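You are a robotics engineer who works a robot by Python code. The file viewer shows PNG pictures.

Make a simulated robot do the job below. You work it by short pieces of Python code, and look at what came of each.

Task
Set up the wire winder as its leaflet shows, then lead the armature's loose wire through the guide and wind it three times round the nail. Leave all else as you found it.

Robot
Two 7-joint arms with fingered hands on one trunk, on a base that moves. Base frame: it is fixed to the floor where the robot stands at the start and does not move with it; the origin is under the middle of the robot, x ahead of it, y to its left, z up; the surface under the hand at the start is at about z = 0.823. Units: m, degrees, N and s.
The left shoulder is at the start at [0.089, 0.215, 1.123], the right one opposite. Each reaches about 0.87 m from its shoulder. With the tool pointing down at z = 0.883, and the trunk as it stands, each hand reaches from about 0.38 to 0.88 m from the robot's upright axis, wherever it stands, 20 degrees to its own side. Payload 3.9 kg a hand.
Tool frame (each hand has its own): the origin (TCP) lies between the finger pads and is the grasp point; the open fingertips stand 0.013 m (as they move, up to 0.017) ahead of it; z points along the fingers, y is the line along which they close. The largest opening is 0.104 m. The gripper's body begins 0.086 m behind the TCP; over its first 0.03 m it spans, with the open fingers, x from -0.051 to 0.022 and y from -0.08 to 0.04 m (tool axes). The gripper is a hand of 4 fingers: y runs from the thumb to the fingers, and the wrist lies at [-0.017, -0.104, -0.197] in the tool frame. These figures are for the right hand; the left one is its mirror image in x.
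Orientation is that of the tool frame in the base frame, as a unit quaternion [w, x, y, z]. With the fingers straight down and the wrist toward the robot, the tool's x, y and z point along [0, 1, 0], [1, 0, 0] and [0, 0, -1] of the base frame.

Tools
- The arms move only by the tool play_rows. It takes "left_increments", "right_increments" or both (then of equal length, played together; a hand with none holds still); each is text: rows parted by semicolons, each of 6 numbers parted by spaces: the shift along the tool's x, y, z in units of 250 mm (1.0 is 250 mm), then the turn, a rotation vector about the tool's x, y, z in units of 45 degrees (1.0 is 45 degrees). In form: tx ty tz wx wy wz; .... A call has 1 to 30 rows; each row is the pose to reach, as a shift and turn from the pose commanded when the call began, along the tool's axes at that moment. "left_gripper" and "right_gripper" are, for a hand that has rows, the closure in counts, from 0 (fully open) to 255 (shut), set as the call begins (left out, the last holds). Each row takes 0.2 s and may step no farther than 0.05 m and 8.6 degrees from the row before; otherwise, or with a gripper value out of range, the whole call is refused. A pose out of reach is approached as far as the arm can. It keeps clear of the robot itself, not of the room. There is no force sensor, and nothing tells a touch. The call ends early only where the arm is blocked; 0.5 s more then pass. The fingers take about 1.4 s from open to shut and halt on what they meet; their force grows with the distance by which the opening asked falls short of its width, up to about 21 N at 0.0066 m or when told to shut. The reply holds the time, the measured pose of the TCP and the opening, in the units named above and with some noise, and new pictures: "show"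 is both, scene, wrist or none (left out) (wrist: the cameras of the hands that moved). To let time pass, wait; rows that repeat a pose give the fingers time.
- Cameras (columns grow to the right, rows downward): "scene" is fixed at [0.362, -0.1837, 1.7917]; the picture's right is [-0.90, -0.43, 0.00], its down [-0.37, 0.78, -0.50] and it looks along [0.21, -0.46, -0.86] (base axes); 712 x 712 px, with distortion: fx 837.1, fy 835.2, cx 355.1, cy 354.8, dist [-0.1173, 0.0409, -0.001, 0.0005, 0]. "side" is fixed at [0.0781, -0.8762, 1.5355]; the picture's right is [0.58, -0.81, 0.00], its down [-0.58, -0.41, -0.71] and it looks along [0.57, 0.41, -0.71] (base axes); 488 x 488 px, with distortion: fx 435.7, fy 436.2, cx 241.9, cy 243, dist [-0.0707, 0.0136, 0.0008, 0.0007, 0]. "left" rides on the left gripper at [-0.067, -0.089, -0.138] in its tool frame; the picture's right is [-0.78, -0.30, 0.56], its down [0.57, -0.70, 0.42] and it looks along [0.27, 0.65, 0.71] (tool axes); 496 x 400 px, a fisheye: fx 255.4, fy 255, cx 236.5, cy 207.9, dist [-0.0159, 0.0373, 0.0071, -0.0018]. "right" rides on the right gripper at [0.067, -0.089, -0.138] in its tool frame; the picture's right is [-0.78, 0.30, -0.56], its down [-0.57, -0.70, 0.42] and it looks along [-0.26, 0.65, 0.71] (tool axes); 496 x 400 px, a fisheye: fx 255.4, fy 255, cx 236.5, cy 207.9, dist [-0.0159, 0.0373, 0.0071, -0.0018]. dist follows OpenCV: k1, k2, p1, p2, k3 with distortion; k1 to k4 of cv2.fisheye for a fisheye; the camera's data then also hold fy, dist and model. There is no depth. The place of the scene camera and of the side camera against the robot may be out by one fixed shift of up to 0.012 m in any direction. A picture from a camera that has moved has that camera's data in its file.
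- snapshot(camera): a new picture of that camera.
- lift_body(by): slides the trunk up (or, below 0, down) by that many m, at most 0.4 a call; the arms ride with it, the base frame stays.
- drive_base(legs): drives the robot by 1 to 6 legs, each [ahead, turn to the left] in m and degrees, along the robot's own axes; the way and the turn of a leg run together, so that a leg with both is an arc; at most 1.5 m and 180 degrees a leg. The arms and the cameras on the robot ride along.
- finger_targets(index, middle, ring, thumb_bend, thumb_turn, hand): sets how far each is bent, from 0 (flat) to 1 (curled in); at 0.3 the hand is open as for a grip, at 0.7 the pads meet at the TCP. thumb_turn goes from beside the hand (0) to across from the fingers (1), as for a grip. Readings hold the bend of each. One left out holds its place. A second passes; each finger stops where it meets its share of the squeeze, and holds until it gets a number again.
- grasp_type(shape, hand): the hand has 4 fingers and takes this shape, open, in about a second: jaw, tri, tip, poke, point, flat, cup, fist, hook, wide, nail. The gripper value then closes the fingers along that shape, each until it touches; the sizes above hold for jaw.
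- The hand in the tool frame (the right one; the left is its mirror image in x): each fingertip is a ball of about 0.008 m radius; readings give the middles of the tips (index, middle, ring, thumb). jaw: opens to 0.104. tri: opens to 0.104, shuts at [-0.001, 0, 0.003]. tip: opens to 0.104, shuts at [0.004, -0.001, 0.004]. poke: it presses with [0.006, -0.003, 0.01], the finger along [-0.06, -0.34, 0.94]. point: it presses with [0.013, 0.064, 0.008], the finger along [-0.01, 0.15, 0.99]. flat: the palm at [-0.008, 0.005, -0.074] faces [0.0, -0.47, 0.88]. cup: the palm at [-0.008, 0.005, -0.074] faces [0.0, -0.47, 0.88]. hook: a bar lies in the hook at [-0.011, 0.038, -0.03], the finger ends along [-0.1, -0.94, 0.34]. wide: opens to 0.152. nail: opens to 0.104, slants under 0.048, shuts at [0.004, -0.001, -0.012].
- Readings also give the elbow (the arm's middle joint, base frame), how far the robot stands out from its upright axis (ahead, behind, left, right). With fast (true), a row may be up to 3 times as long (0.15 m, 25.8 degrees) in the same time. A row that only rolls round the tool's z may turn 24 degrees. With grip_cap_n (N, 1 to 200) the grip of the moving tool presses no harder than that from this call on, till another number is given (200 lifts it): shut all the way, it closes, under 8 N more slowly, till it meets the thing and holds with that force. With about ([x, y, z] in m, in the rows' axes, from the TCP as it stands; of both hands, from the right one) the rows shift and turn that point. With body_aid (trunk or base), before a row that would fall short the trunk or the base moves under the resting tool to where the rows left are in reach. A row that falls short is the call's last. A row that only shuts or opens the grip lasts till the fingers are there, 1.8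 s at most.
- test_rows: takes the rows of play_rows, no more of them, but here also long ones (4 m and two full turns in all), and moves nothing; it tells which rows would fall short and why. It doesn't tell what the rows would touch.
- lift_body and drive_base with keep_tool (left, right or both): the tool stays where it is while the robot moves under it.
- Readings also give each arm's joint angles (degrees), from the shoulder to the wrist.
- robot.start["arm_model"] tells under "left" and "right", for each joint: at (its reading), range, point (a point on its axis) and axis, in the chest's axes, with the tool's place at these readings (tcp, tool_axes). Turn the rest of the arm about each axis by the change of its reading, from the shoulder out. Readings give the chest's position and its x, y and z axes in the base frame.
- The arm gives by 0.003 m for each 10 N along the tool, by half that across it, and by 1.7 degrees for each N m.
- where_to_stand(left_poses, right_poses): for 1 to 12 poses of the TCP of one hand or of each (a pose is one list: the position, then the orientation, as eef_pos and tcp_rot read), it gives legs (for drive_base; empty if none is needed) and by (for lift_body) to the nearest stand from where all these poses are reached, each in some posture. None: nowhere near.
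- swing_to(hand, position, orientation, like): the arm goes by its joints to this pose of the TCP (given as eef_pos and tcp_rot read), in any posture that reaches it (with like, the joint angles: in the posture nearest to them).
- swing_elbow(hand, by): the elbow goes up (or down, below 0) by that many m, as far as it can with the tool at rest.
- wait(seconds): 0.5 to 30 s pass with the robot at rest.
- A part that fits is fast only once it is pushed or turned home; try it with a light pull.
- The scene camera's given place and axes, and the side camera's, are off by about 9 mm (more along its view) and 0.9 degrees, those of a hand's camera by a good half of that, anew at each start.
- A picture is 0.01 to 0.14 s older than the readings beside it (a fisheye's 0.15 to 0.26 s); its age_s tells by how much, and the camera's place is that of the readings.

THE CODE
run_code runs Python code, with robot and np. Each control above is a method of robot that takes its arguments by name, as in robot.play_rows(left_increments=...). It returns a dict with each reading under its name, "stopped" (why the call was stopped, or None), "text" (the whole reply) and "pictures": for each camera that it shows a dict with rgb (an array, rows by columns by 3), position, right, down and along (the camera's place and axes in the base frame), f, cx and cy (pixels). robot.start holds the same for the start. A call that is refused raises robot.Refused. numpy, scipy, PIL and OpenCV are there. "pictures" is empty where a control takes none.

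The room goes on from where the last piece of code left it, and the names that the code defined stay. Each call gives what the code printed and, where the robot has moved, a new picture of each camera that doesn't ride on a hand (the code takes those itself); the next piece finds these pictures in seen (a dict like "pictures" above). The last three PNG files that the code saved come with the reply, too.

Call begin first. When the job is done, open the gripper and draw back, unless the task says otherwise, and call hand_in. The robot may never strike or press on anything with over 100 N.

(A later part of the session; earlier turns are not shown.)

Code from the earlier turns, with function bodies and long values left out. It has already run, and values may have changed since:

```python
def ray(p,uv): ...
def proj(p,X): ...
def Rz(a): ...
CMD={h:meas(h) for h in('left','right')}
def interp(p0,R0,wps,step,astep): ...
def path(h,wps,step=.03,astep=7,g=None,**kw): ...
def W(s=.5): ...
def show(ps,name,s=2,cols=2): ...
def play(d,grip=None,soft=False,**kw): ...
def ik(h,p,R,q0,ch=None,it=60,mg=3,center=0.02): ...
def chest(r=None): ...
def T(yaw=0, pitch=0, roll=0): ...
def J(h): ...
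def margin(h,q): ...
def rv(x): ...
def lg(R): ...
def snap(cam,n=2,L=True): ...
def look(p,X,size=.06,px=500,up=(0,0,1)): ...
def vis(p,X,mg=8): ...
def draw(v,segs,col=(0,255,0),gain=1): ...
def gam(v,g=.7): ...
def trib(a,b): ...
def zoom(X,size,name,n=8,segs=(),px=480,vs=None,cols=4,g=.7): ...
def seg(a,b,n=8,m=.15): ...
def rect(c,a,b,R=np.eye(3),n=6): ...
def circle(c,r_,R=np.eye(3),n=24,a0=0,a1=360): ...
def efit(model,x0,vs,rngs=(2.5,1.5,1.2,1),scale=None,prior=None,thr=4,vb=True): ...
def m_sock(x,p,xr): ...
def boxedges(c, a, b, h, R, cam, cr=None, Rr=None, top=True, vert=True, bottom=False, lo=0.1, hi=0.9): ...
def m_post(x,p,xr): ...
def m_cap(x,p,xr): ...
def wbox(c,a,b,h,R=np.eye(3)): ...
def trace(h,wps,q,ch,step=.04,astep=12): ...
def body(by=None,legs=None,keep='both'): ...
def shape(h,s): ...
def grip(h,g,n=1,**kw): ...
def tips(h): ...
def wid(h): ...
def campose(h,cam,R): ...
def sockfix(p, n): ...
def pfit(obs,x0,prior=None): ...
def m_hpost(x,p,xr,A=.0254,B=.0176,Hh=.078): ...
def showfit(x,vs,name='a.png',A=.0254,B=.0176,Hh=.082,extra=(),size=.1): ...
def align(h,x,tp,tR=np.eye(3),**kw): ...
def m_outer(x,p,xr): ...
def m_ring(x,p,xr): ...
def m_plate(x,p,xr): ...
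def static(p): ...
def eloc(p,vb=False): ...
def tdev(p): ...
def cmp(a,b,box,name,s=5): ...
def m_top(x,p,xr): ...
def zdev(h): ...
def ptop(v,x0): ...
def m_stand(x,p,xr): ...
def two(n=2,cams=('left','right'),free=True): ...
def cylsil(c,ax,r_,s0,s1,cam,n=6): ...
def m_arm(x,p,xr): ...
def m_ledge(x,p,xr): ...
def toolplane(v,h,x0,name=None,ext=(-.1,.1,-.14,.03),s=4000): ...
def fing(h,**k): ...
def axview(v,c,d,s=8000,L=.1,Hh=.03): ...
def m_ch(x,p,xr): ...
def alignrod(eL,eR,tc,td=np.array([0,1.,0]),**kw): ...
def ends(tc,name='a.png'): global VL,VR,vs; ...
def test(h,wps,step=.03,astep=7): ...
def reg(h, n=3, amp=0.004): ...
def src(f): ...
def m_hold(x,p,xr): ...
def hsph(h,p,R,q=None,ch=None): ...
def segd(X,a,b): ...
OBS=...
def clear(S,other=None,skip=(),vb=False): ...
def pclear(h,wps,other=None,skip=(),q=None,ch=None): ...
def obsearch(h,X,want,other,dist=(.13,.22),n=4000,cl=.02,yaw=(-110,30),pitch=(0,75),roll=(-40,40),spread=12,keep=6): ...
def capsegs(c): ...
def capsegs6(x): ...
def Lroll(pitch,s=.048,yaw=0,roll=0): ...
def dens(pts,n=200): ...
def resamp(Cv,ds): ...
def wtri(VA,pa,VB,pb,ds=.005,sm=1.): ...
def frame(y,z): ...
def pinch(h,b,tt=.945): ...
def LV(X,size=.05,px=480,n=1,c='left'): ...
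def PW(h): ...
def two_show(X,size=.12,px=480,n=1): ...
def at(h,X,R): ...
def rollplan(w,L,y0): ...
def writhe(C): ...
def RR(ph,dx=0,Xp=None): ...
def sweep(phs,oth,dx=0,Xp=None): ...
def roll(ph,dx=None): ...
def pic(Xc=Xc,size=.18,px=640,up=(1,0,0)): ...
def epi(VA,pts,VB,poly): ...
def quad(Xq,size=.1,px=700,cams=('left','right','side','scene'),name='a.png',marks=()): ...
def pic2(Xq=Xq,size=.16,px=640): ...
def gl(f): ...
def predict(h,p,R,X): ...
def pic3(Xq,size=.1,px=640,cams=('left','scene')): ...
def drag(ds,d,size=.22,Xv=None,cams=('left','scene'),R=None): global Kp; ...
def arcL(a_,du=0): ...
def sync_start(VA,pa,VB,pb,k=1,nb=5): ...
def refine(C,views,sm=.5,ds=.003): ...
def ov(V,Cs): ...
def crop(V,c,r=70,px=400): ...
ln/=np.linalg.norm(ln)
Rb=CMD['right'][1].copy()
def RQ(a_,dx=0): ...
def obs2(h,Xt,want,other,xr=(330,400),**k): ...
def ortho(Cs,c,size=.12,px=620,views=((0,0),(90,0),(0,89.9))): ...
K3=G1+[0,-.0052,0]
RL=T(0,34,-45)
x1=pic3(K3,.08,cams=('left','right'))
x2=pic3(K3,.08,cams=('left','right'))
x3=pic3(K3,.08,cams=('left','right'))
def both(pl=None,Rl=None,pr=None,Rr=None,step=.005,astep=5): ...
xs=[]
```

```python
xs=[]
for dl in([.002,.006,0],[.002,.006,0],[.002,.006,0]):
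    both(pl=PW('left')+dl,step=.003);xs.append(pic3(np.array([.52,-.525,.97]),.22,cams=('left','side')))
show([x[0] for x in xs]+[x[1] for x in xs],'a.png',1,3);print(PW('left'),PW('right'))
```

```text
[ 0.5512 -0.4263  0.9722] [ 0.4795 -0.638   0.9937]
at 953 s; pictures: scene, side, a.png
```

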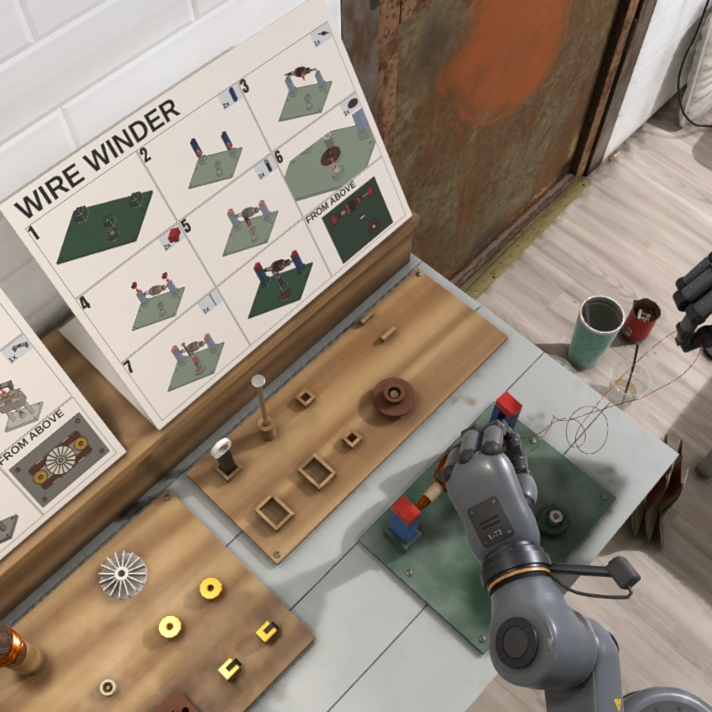

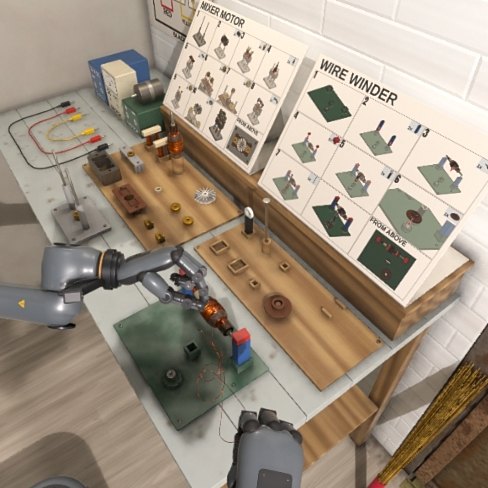

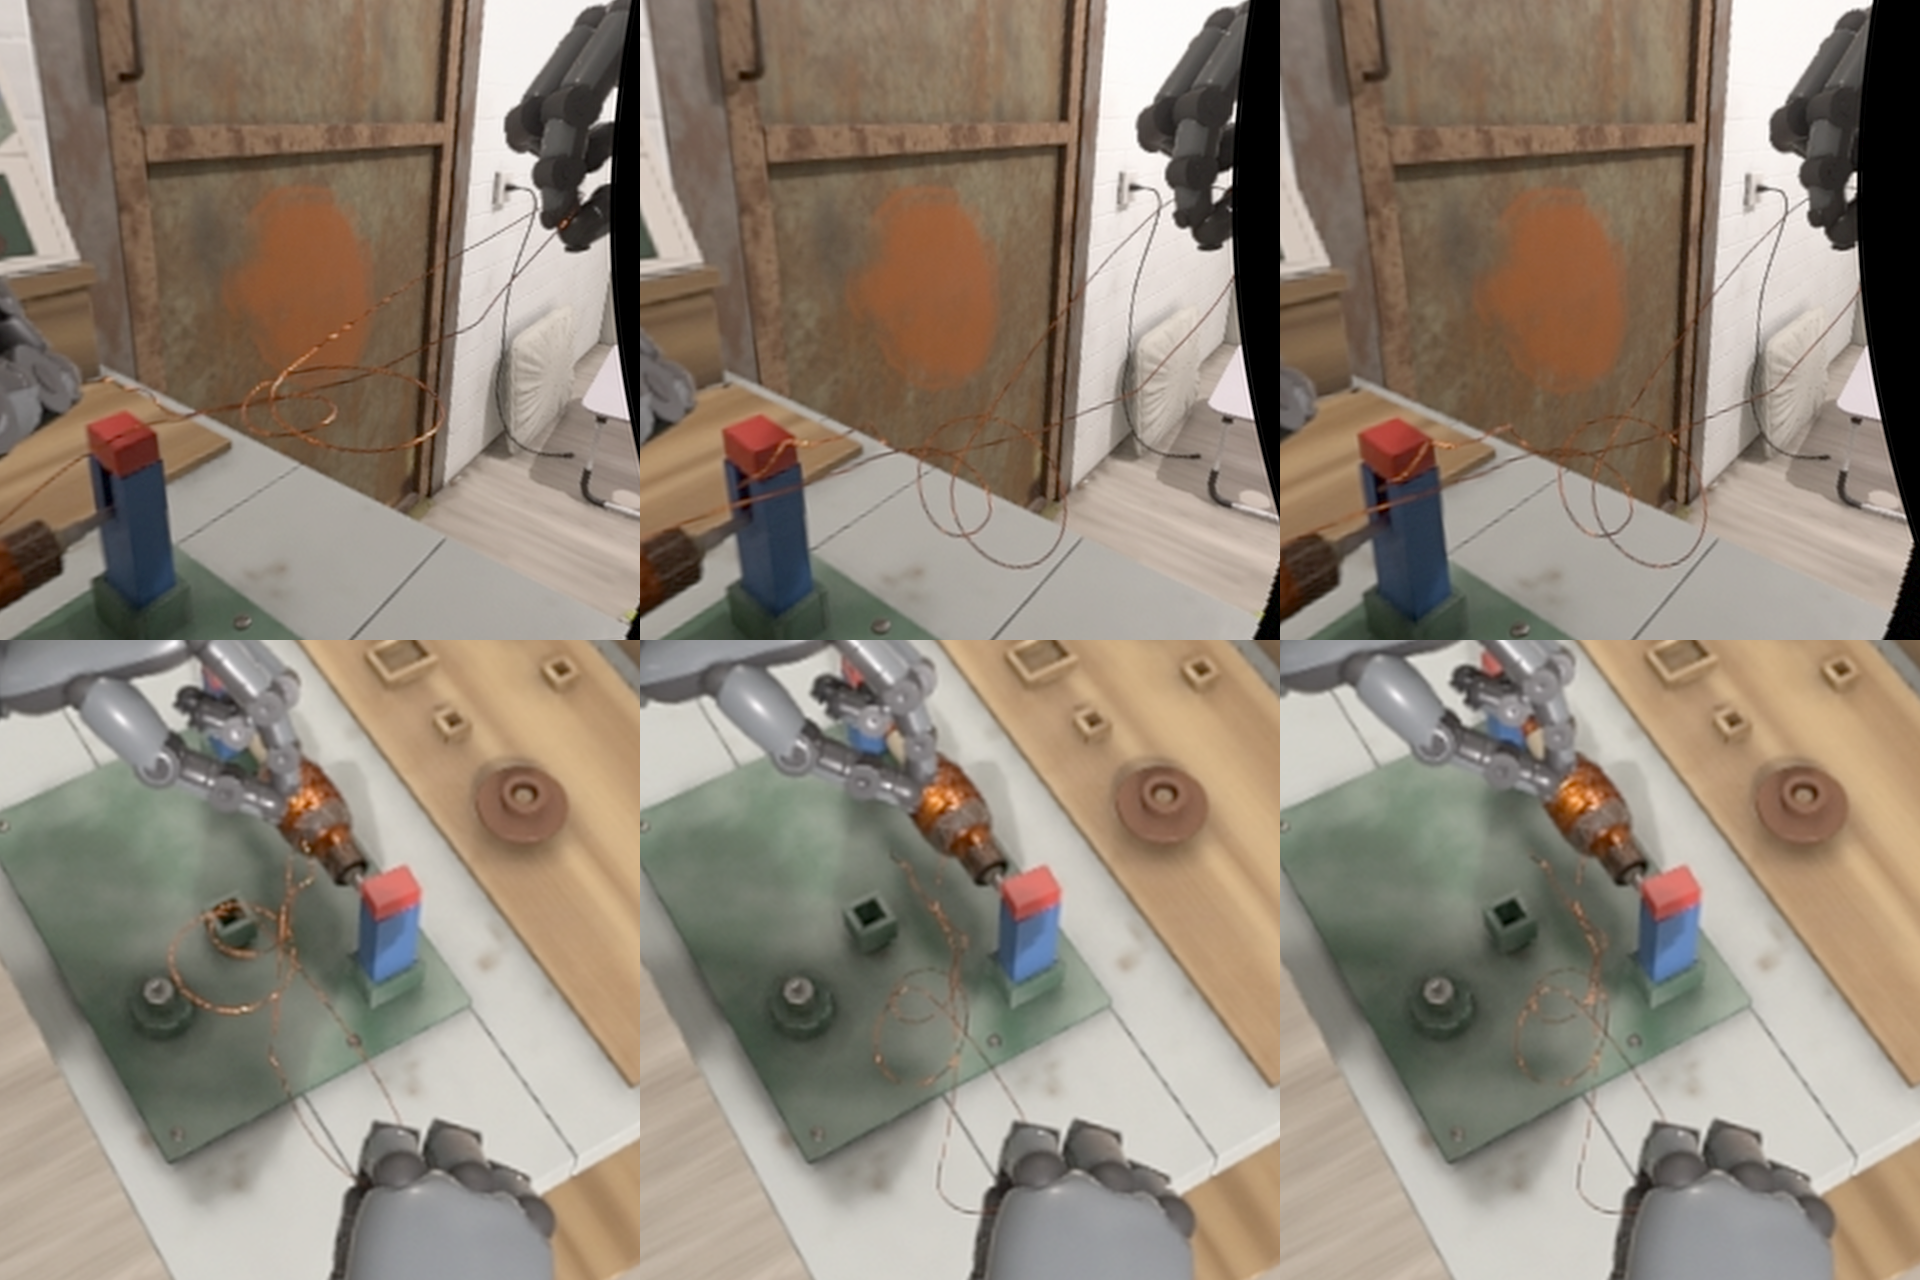

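```python
pinch('left',.66)
oth=hsph('right',*CMD['right'],J('right'),chest())
OBS.pop('armw');OBS['coil']=([.52,-.51,.94],[.505,-.535,.94],.035);OBS['tail']=([.52,-.53,.955],[.485,-.62,.985],.025);OBS['tipw']=([.53,-.50,.95],[.54,-.44,.94],.012)
Xl=np.array([.51,-.535,.955])
A1=obs2('left',Xl,(0,.15,1),oth,dist=(.12,.17),n=12000,yaw=(-110,10),pitch=(-30,40),roll=(-30,50),cl=.015)
A2=obs2('left',Xl,(-.9,.15,.35),oth,dist=(.12,.17),n=12000,yaw=(-80,10),pitch=(10,85),roll=(0,80),cl=.015)
vv=[]
for pre,ps in(([(np.array([.56,-.43,1.04]),T(-15,35,0))],A2[0]),([(np.array([.61,-.50,1.05]),T(-60,5,35))],A1[0])):
    wp=pre+[ps];c_=pclear('left',wp,oth,skip=('tipw',));print(c_)
    if c_[0]<.006:break
    path('left',wp);W(.5);vv.append(two(3,('left',))[0])
Zs=[gam(look(v,Xl,.2,1000,up=(1,0,0) if i==1 else (0,0,1)),.7) for i,v in enumerate(vv)]
show(Zs,'a.png',1,2)
```

```text
pinch 0.66 [-0.0085  0.0127  0.0039] [-0.0066 -0.0159  0.0026] [0.66, 0.93, 0.95, 0.65, 0.97]
[ 0.605 -0.532  0.939] [382. 219.] 0.122
[ 0.614 -0.563  0.947] [389. 173.] 0.122
[ 0.601 -0.548  0.93 ] [354. 167.] 0.121
[ 0.559 -0.451  0.999] [392. 183.] 0.121
[ 0.564 -0.459  1.005] [399. 207.] 0.121
[ 0.567 -0.497  1.008] [351. 197.] 0.124
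(np.float64(0.027), 'coil', 'margin', 28, 'err', np.float64(0.0), array([ 28.,  15., -62.,  97., -50., -71.,  60.]))
(np.float64(0.02), 'postR', 'margin', 36, 'err', np.float64(0.0), array([ 71.,  13., -67.,  69.,  59., -63.,   4.]))
at 960 s; pictures: scene, side, a.png
```

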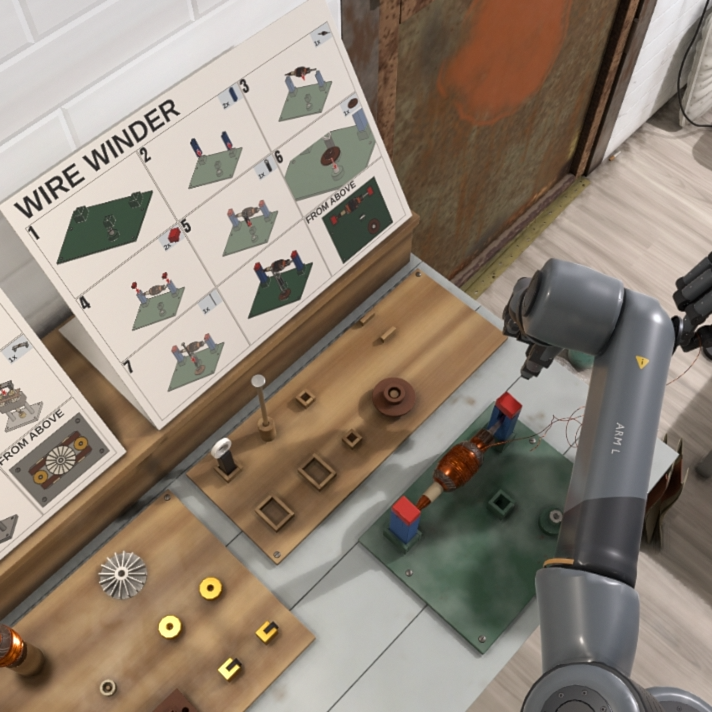

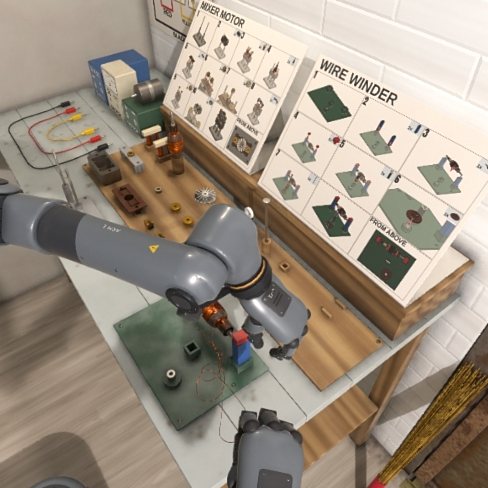

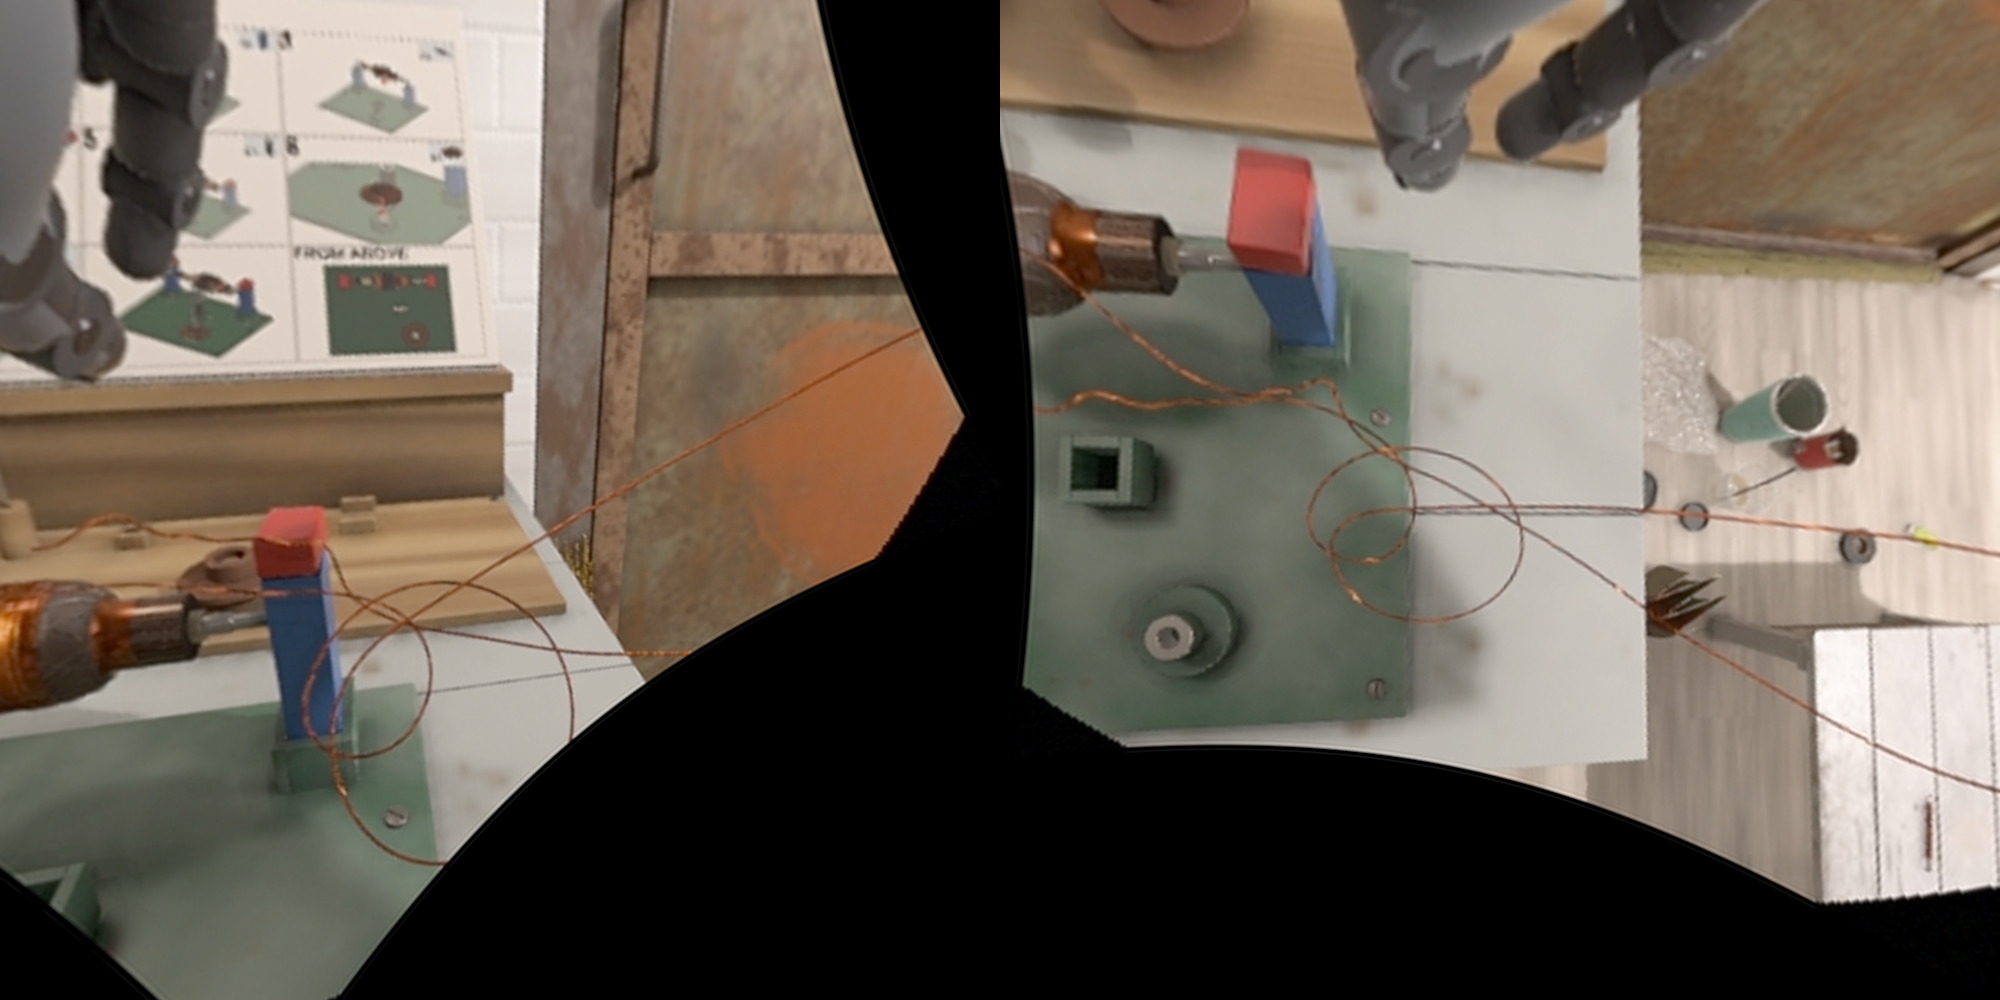

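```python
r_=epi(Zs[0],[(440,632),(500,642),(560,650),(620,653),(685,654)],Zs[1],[(380,452),(450,485),(530,532),(620,590),(730,665),(870,745),(1000,790)])
r_=epi(Zs[0],[(470,582),(600,503),(700,445),(800,390),(900,338)],Zs[1],[(400,510),(520,509),(650,511),(800,526),(1000,554)])
print(CMD['right'][1].round(2),PW('right'))
Q=quad(PW('right')+[0,.02,-.02],size=.14,px=700,cams=('right','side','scene','left'),marks=[PW('right')])
```

```text
(440, 632) [((428, 473), [0.5187, -0.5228, 0.9196])]
(500, 642) [((477, 500), [0.5121, -0.5355, 0.9196])]
(560, 650) [((523, 528), [0.5049, -0.5474, 0.9207])]
(620, 653) [((566, 555), [0.498, -0.5581, 0.9232])]
(685, 654) [((610, 583), [0.4908, -0.5686, 0.9265])]
(470, 582) [((457, 510), [0.5087, -0.5284, 0.9377])]
(600, 503) [((595, 509), [0.5083, -0.5557, 0.9531])]
(700, 445) [((713, 516), [0.5066, -0.5757, 0.9648])]
(800, 390) [((837, 531), [0.5036, -0.594, 0.9758])]
(900, 338) [((968, 550), [0.5003, -0.611, 0.9857])]
[[-0.71  0.65  0.27]
 [ 0.67  0.51  0.55]
 [ 0.22  0.57 -0.79]] [ 0.4795 -0.638   0.9937]
at 960 s; pictures: a.png
```

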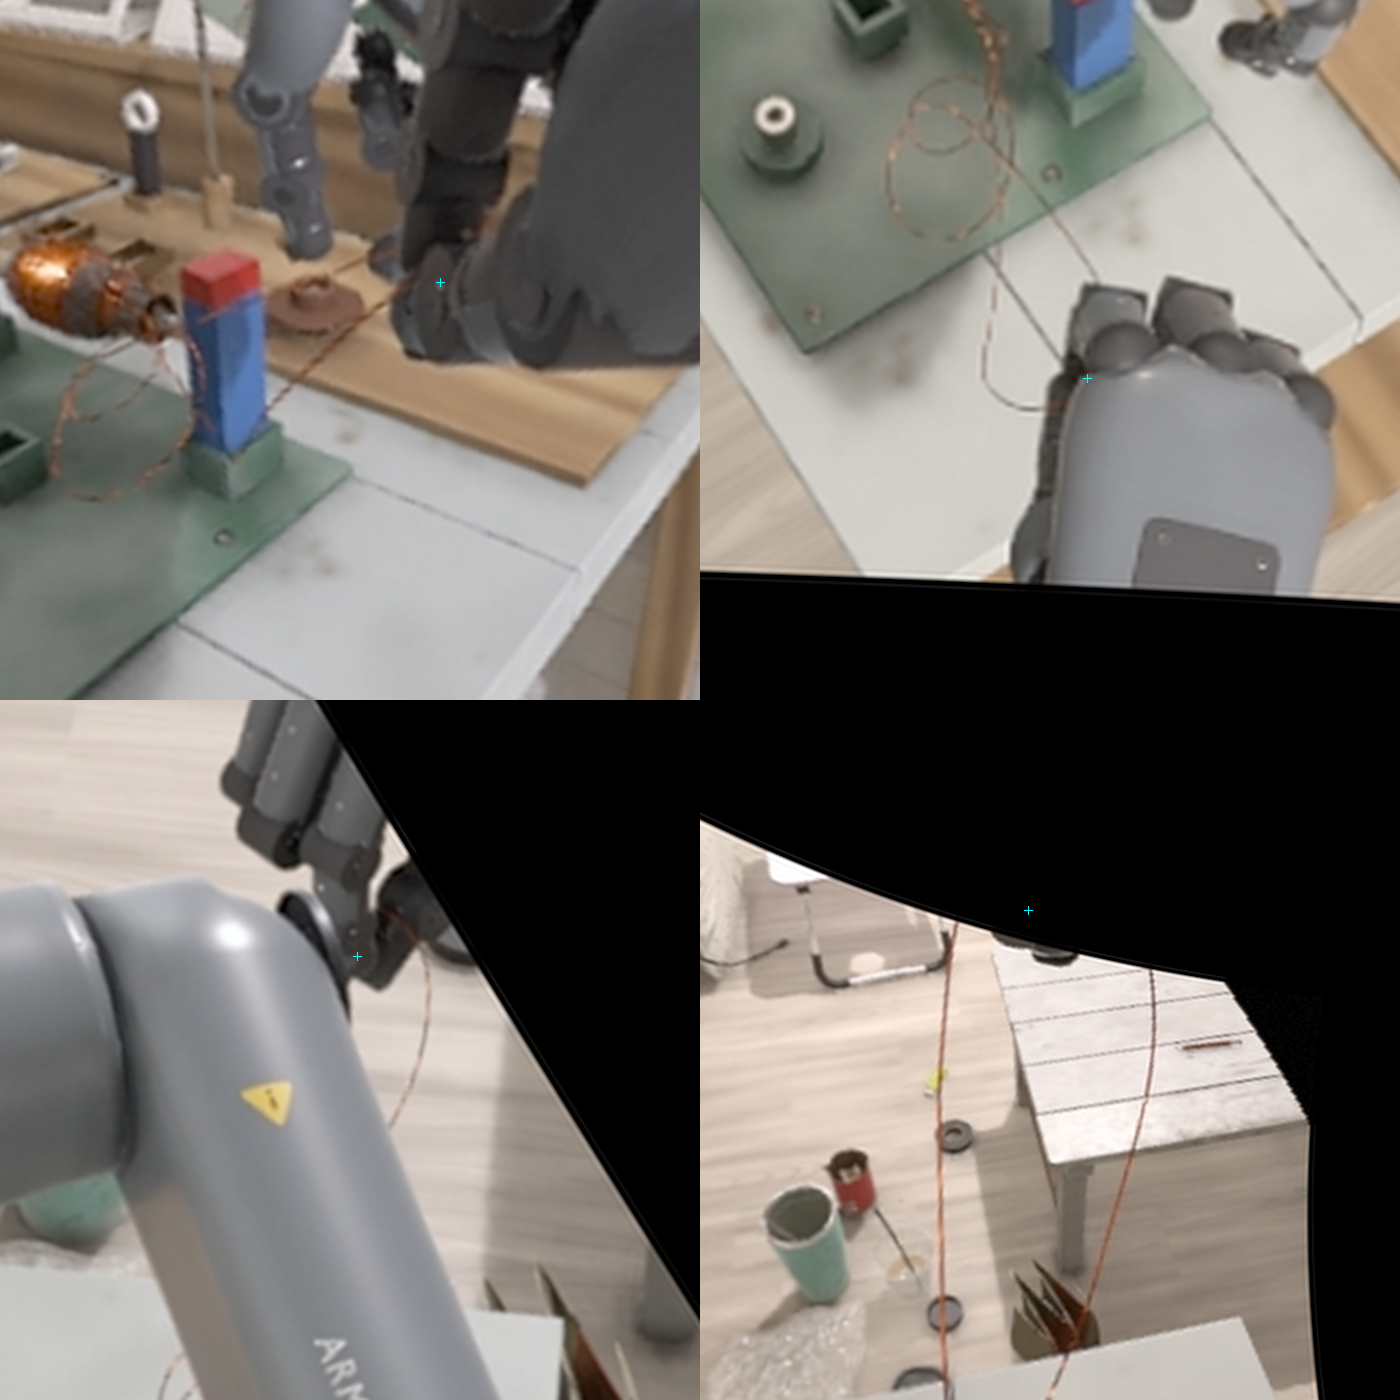

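```python
pL=(np.array([.61,-.47,1.06]),T(-45,15,30));print(pclear('left',[(np.array([.62,-.52,1.03]),T(-65,0,25)),pL],oth));path('left',[(np.array([.62,-.52,1.03]),T(-65,0,25)),pL])
Rq=rv(ln*np.radians(-70))@Rb
path('right',[at('right',[.474,-.640,1.035],Rq)],step=.006,astep=5)
oth=hsph('right',*CMD['right'],J('right'),chest())
OBS['coil']=([.52,-.51,.975],[.505,-.535,.985],.04);OBS['tail']=([.50,-.55,1.0],[.475,-.62,1.03],.03);OBS['tipw']=([.53,-.50,.965],[.55,-.44,.95],.015)
v1=two(3,('left',))[0]
pL2=(np.array([.59,-.555,1.03]),T(-75,-12,22));wp=[(np.array([.62,-.52,1.07]),T(-60,0,28)),pL2];c_=pclear('left',wp,oth);print(c_)
if c_[0]>.008:path('left',wp)
W(.5);v2=two(3,('left',))[0]
Xl=np.array([.50,-.55,1.0])
Zs=[gam(look(v1,Xl,.22,1000),.7),gam(look(v2,Xl,.22,1000,up=(1,0,0)),.7)]
show(Zs,'a.png',1,2)
```

```text
(np.float64(0.03), 'postR', 'margin', 35, 'err', np.float64(0.0), array([ 62.,  31., -66., 103.,  14., -69.,  38.]))
(np.float64(0.036), 'coil', 'margin', 41, 'err', np.float64(0.0), array([ 81.,  18., -70.,  81.,  61., -66.,  -3.]))
at 968 s; pictures: scene, side, a.png
```

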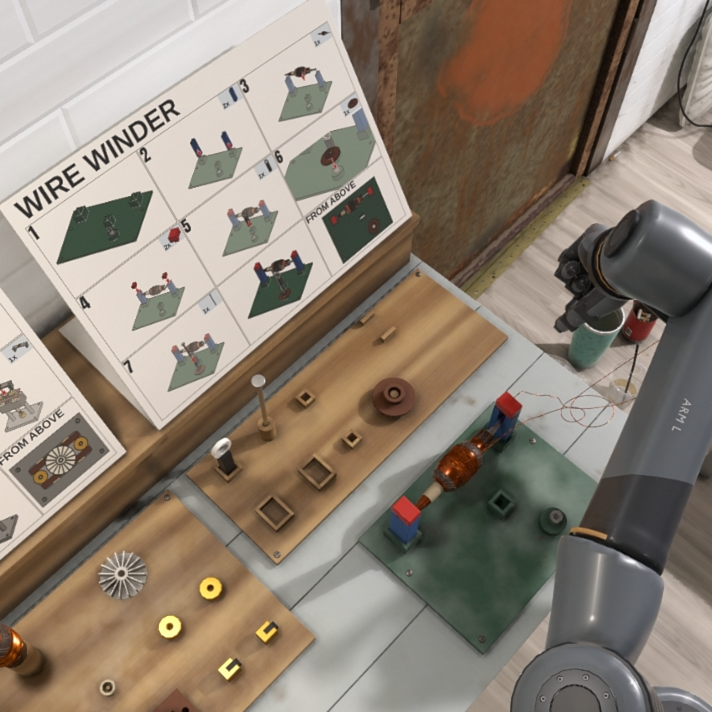

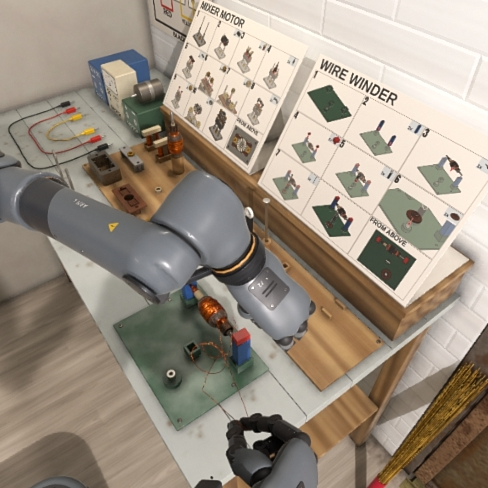

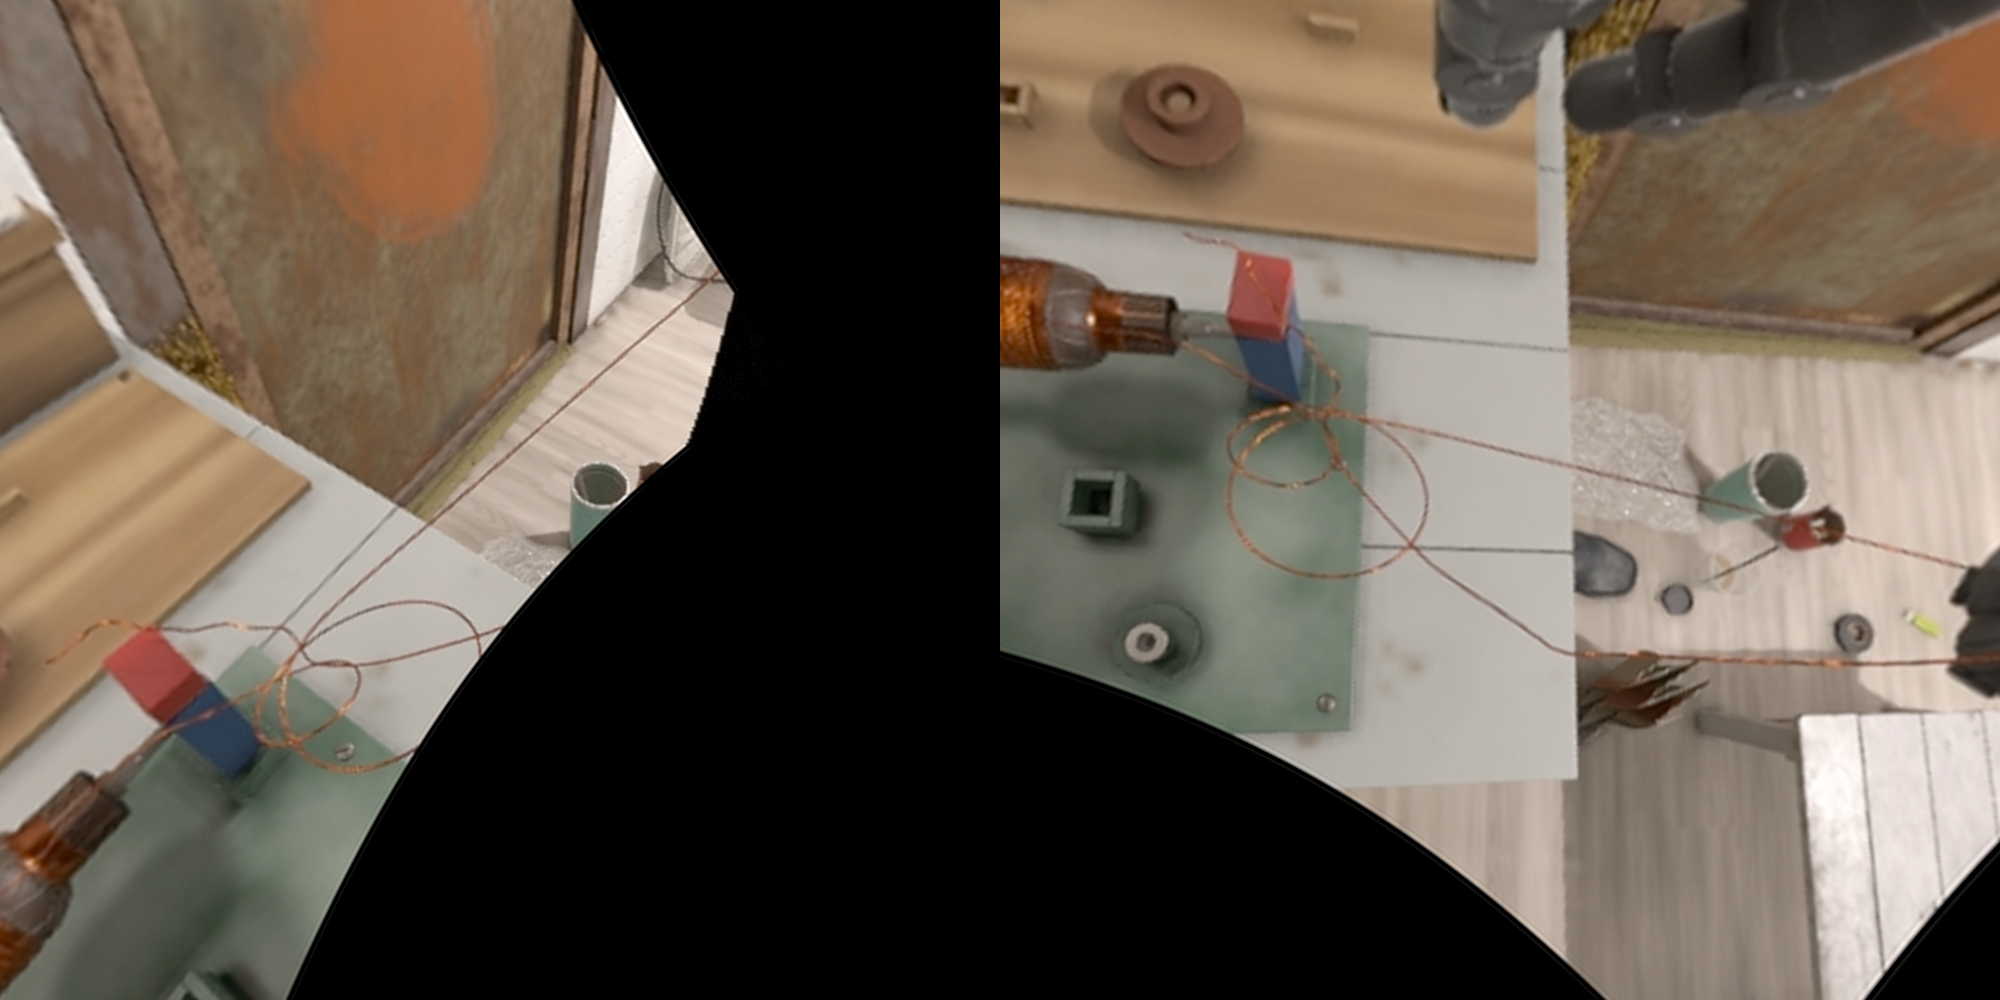

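```python
Q=quad(np.array([.475,-.57,.99]),size=.14,px=800,cams=('right','side'))
for p in[(490,600),(560,652),(700,658)]:
    d_=ray(Zs[1],np.array([p],float)).reshape(3);o_=Zs[1]['position']
    print(p,[(z,proj(Q[1],o_+d_*(z-o_[2])/d_[2]).round(),proj(Q[0],o_+d_*(z-o_[2])/d_[2]).round()) for z in(.96,.98,1.0)])
```

```text
(490, 600) [(0.96, array([394., 396.]), array([387., 438.])), (0.98, array([384., 354.]), array([371., 360.])), (1.0, array([373., 310.]), array([353., 275.]))]
(560, 652) [(0.96, array([380., 474.]), array([374., 537.])), (0.98, array([371., 425.]), array([358., 449.])), (1.0, array([361., 374.]), array([340., 353.]))]
(700, 658) [(0.96, array([442., 604.]), array([482., 715.])), (0.98, array([427., 543.]), array([457., 606.])), (1.0, array([412., 479.]), array([430., 489.]))]
at 968 s; pictures: a.png
```

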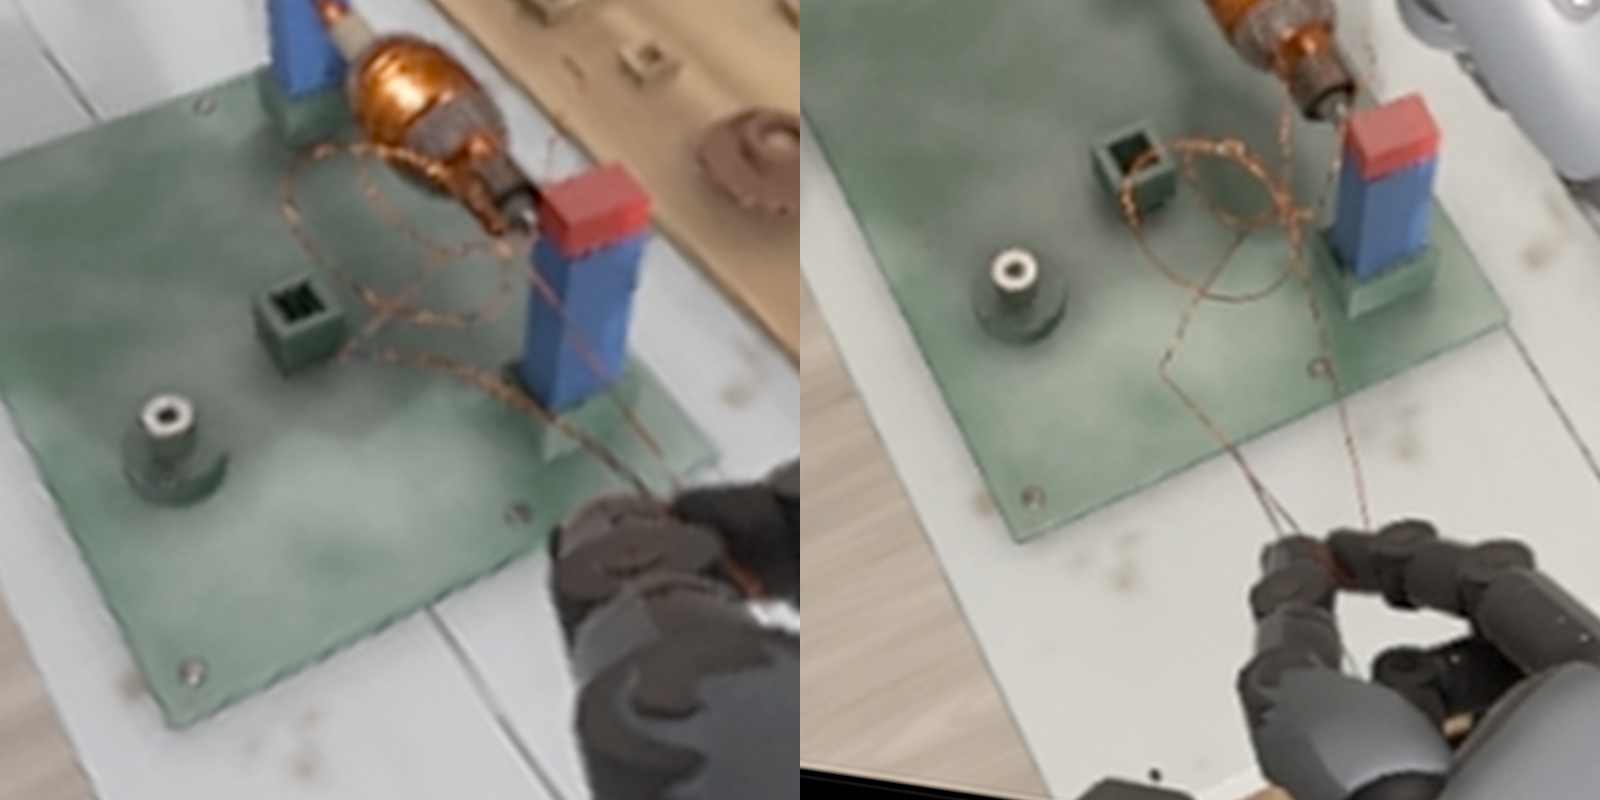

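```python
d_=ray(Zs[1],np.array([(560,652)],float)).reshape(3);o_=Zs[1]['position'];KK=o_+d_*(1.0-o_[2])/d_[2];print(KK,PW('right'))
RL=T(-22,0,-40);Rq=CMD['right'][1].copy();Pq=PW('right').copy()
def sim2(seq):
    ql=np.array(J('left'));qr=np.array(J('right'));ch=chest()
    for (pl,Rl),(pr,Rr) in seq:
        ql,el=ik('left',pl,Rl,ql,ch,it=60);qr,er=ik('right',pr,Rr,qr,ch,it=60)
        sl=hsph('left',pl,Rl,ql,ch);sr=hsph('right',pr,Rr,qr,ch);c=clear(sl,sr,('coil','tail','tipw'));c2=clear(sr,None,('coil','tail','tipw'))
        print(round(c[0],3),c[1],round(c2[0],3),c2[1],np.round(ql),round(margin('left',ql)),round(el,3),np.round(qr),round(margin('right',qr)),round(er,3))
SEQ=[]
for pl,yl,yr in((KK+RL[:,2]*.006,0,0),([.452,-.562,1.005],-8,12),([.425,-.57,1.012],-16,26),([.398,-.588,1.02],-26,40),([.378,-.615,1.028],-36,50),([.37,-.645,1.035],-46,58)):
    SEQ.append((at('left',pl,Rz(yl)@RL),at('right',Pq,Rz(yr)@Rq)))
sim2(SEQ)
```

```text
[ 0.4672 -0.5632  1.    ] [ 0.474 -0.64   1.035]
0.049 other 0.171 bench [ 31.  17. -47. 111.  34. -62.  59.] 33 0.0 [ -7.  40.  13. 128.  74. -69.  46.] 16 0.0
0.045 other 0.171 bench [ 36.  22. -48. 113.  46. -60.  54.] 31 0.0 [ -2.  49.  11. 120.  90. -71.  35.] 24 0.0
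0.028 other 0.171 bench [ 40.  25. -50. 114.  55. -59.  50.] 30 0.0 [  7.  55.   5. 109. 103. -76.  22.] 35 0.0
0.011 other 0.17 postR [ 46.  25. -53. 112.  65. -58.  43.] 32 0.0 [ 18.  58.  -4.  99. 113. -84.  10.] 31 0.0
0.005 other 0.163 postR [ 53.  22. -55. 106.  76. -58.  34.] 38 0.0 [ 27.  59. -13.  91. 118. -90.   1.] 25 0.0
0.006 other 0.158 postR [ 61.  16. -56.  95.  88. -60.  22.] 39 0.0 [ 35.  60. -21.  85. 122. -94.  -5.] 21 0.0
at 968 s; pictures: none, as the robot has not moved
```

```python
zL=RL[:,2];K4=KK+zL*.006
wp=[(np.array([.57,-.50,1.09]),T(-55,-5,5)),at('left',K4-zL*.09,RL),at('left',K4-zL*.03,RL)]
c_=pclear('left',wp,oth);print(c_,pclear('left',wp[:2],oth))
path('left',wp);x1=pic3(K4,.1,cams=('left','side'))
path('left',[at('left',K4,RL)],step=.008);x2=pic3(K4,.1,cams=('left','side'))
show([x1[0],x2[0],x1[1],x2[1]],'a.png',1,2)
```

```text
(np.float64(-0.025), 'coil', 'margin', 25, 'err', np.float64(0.0), array([ 48.,  36., -60., 115.,  43., -50.,  76.])) (np.float64(0.021), 'coil', 'margin', 25, 'err', np.float64(0.0), array([ 52.,  44., -55., 119.,  54., -50.,  74.]))
at 973 s; pictures: scene, side, a.png
```

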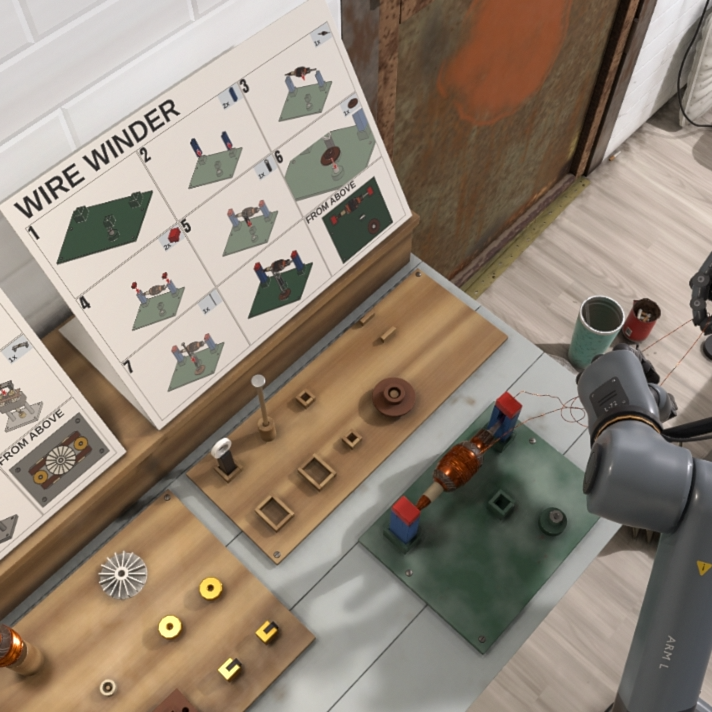

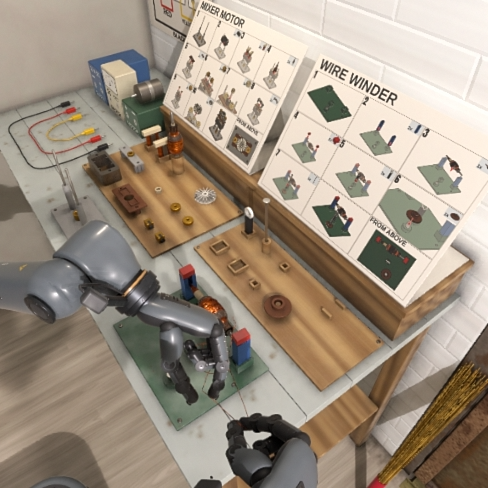

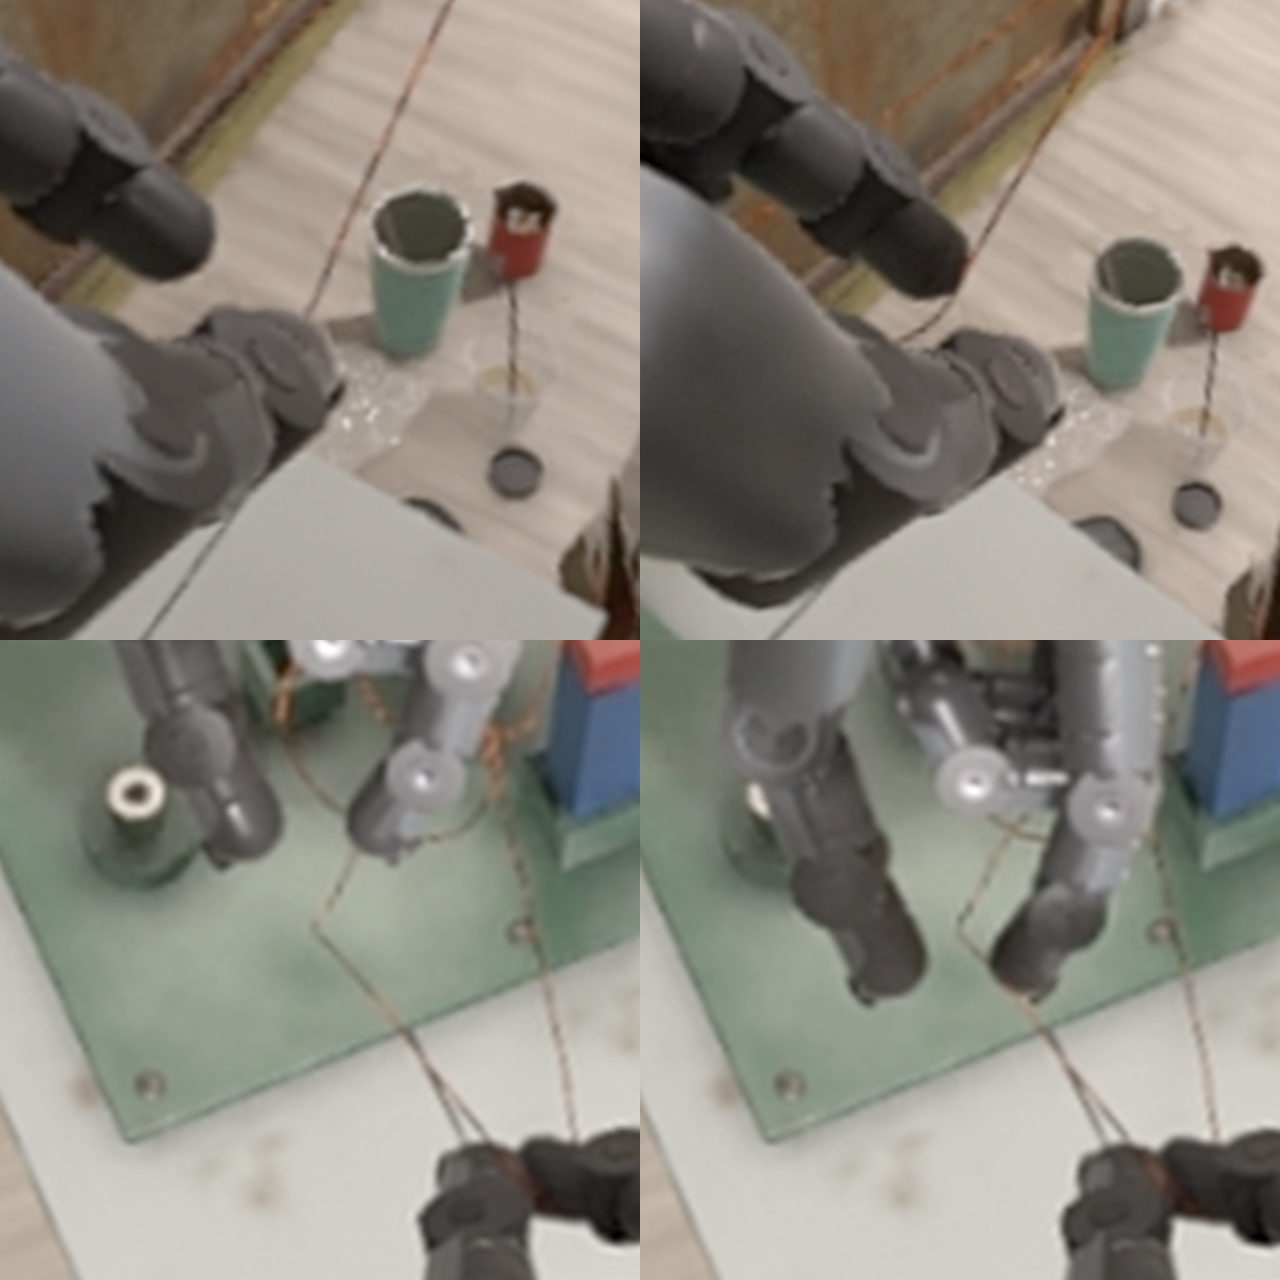

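```python
path('left',[at('left',K4+zL*.002,RL)])
pinch('left',.69);pinch('left',.714);pinch('left',.745)
xs=[]
for pl,yl,yr in(([.450,-.566,1.0],-6,10),([.428,-.572,1.008],-12,22),([.408,-.584,1.014],-18,34)):
    both(pl=np.array(pl),Rl=Rz(yl)@RL,Rr=Rz(yr)@Rq,step=.005);xs.append(pic3(np.array([.49,-.54,.985]),.2,cams=('scene','side')))
show([x[0] for x in xs]+[x[1] for x in xs],'a.png',1,3)
```

```text
pinch 0.69 [-0.0087  0.0089  0.0037] [-0.0076 -0.0125  0.004 ] [0.69, 0.93, 0.95, 0.68, 0.97]
pinch 0.714 [-0.0072  0.0061  0.0032] [-0.007  -0.0096  0.0029] [0.71, 0.93, 0.95, 0.71, 0.97]
pinch 0.745 [-0.0073  0.006   0.0021] [-0.0075 -0.0068  0.0018] [0.71, 0.93, 0.95, 0.72, 0.97]
at 980 s; pictures: scene, side, a.png
```

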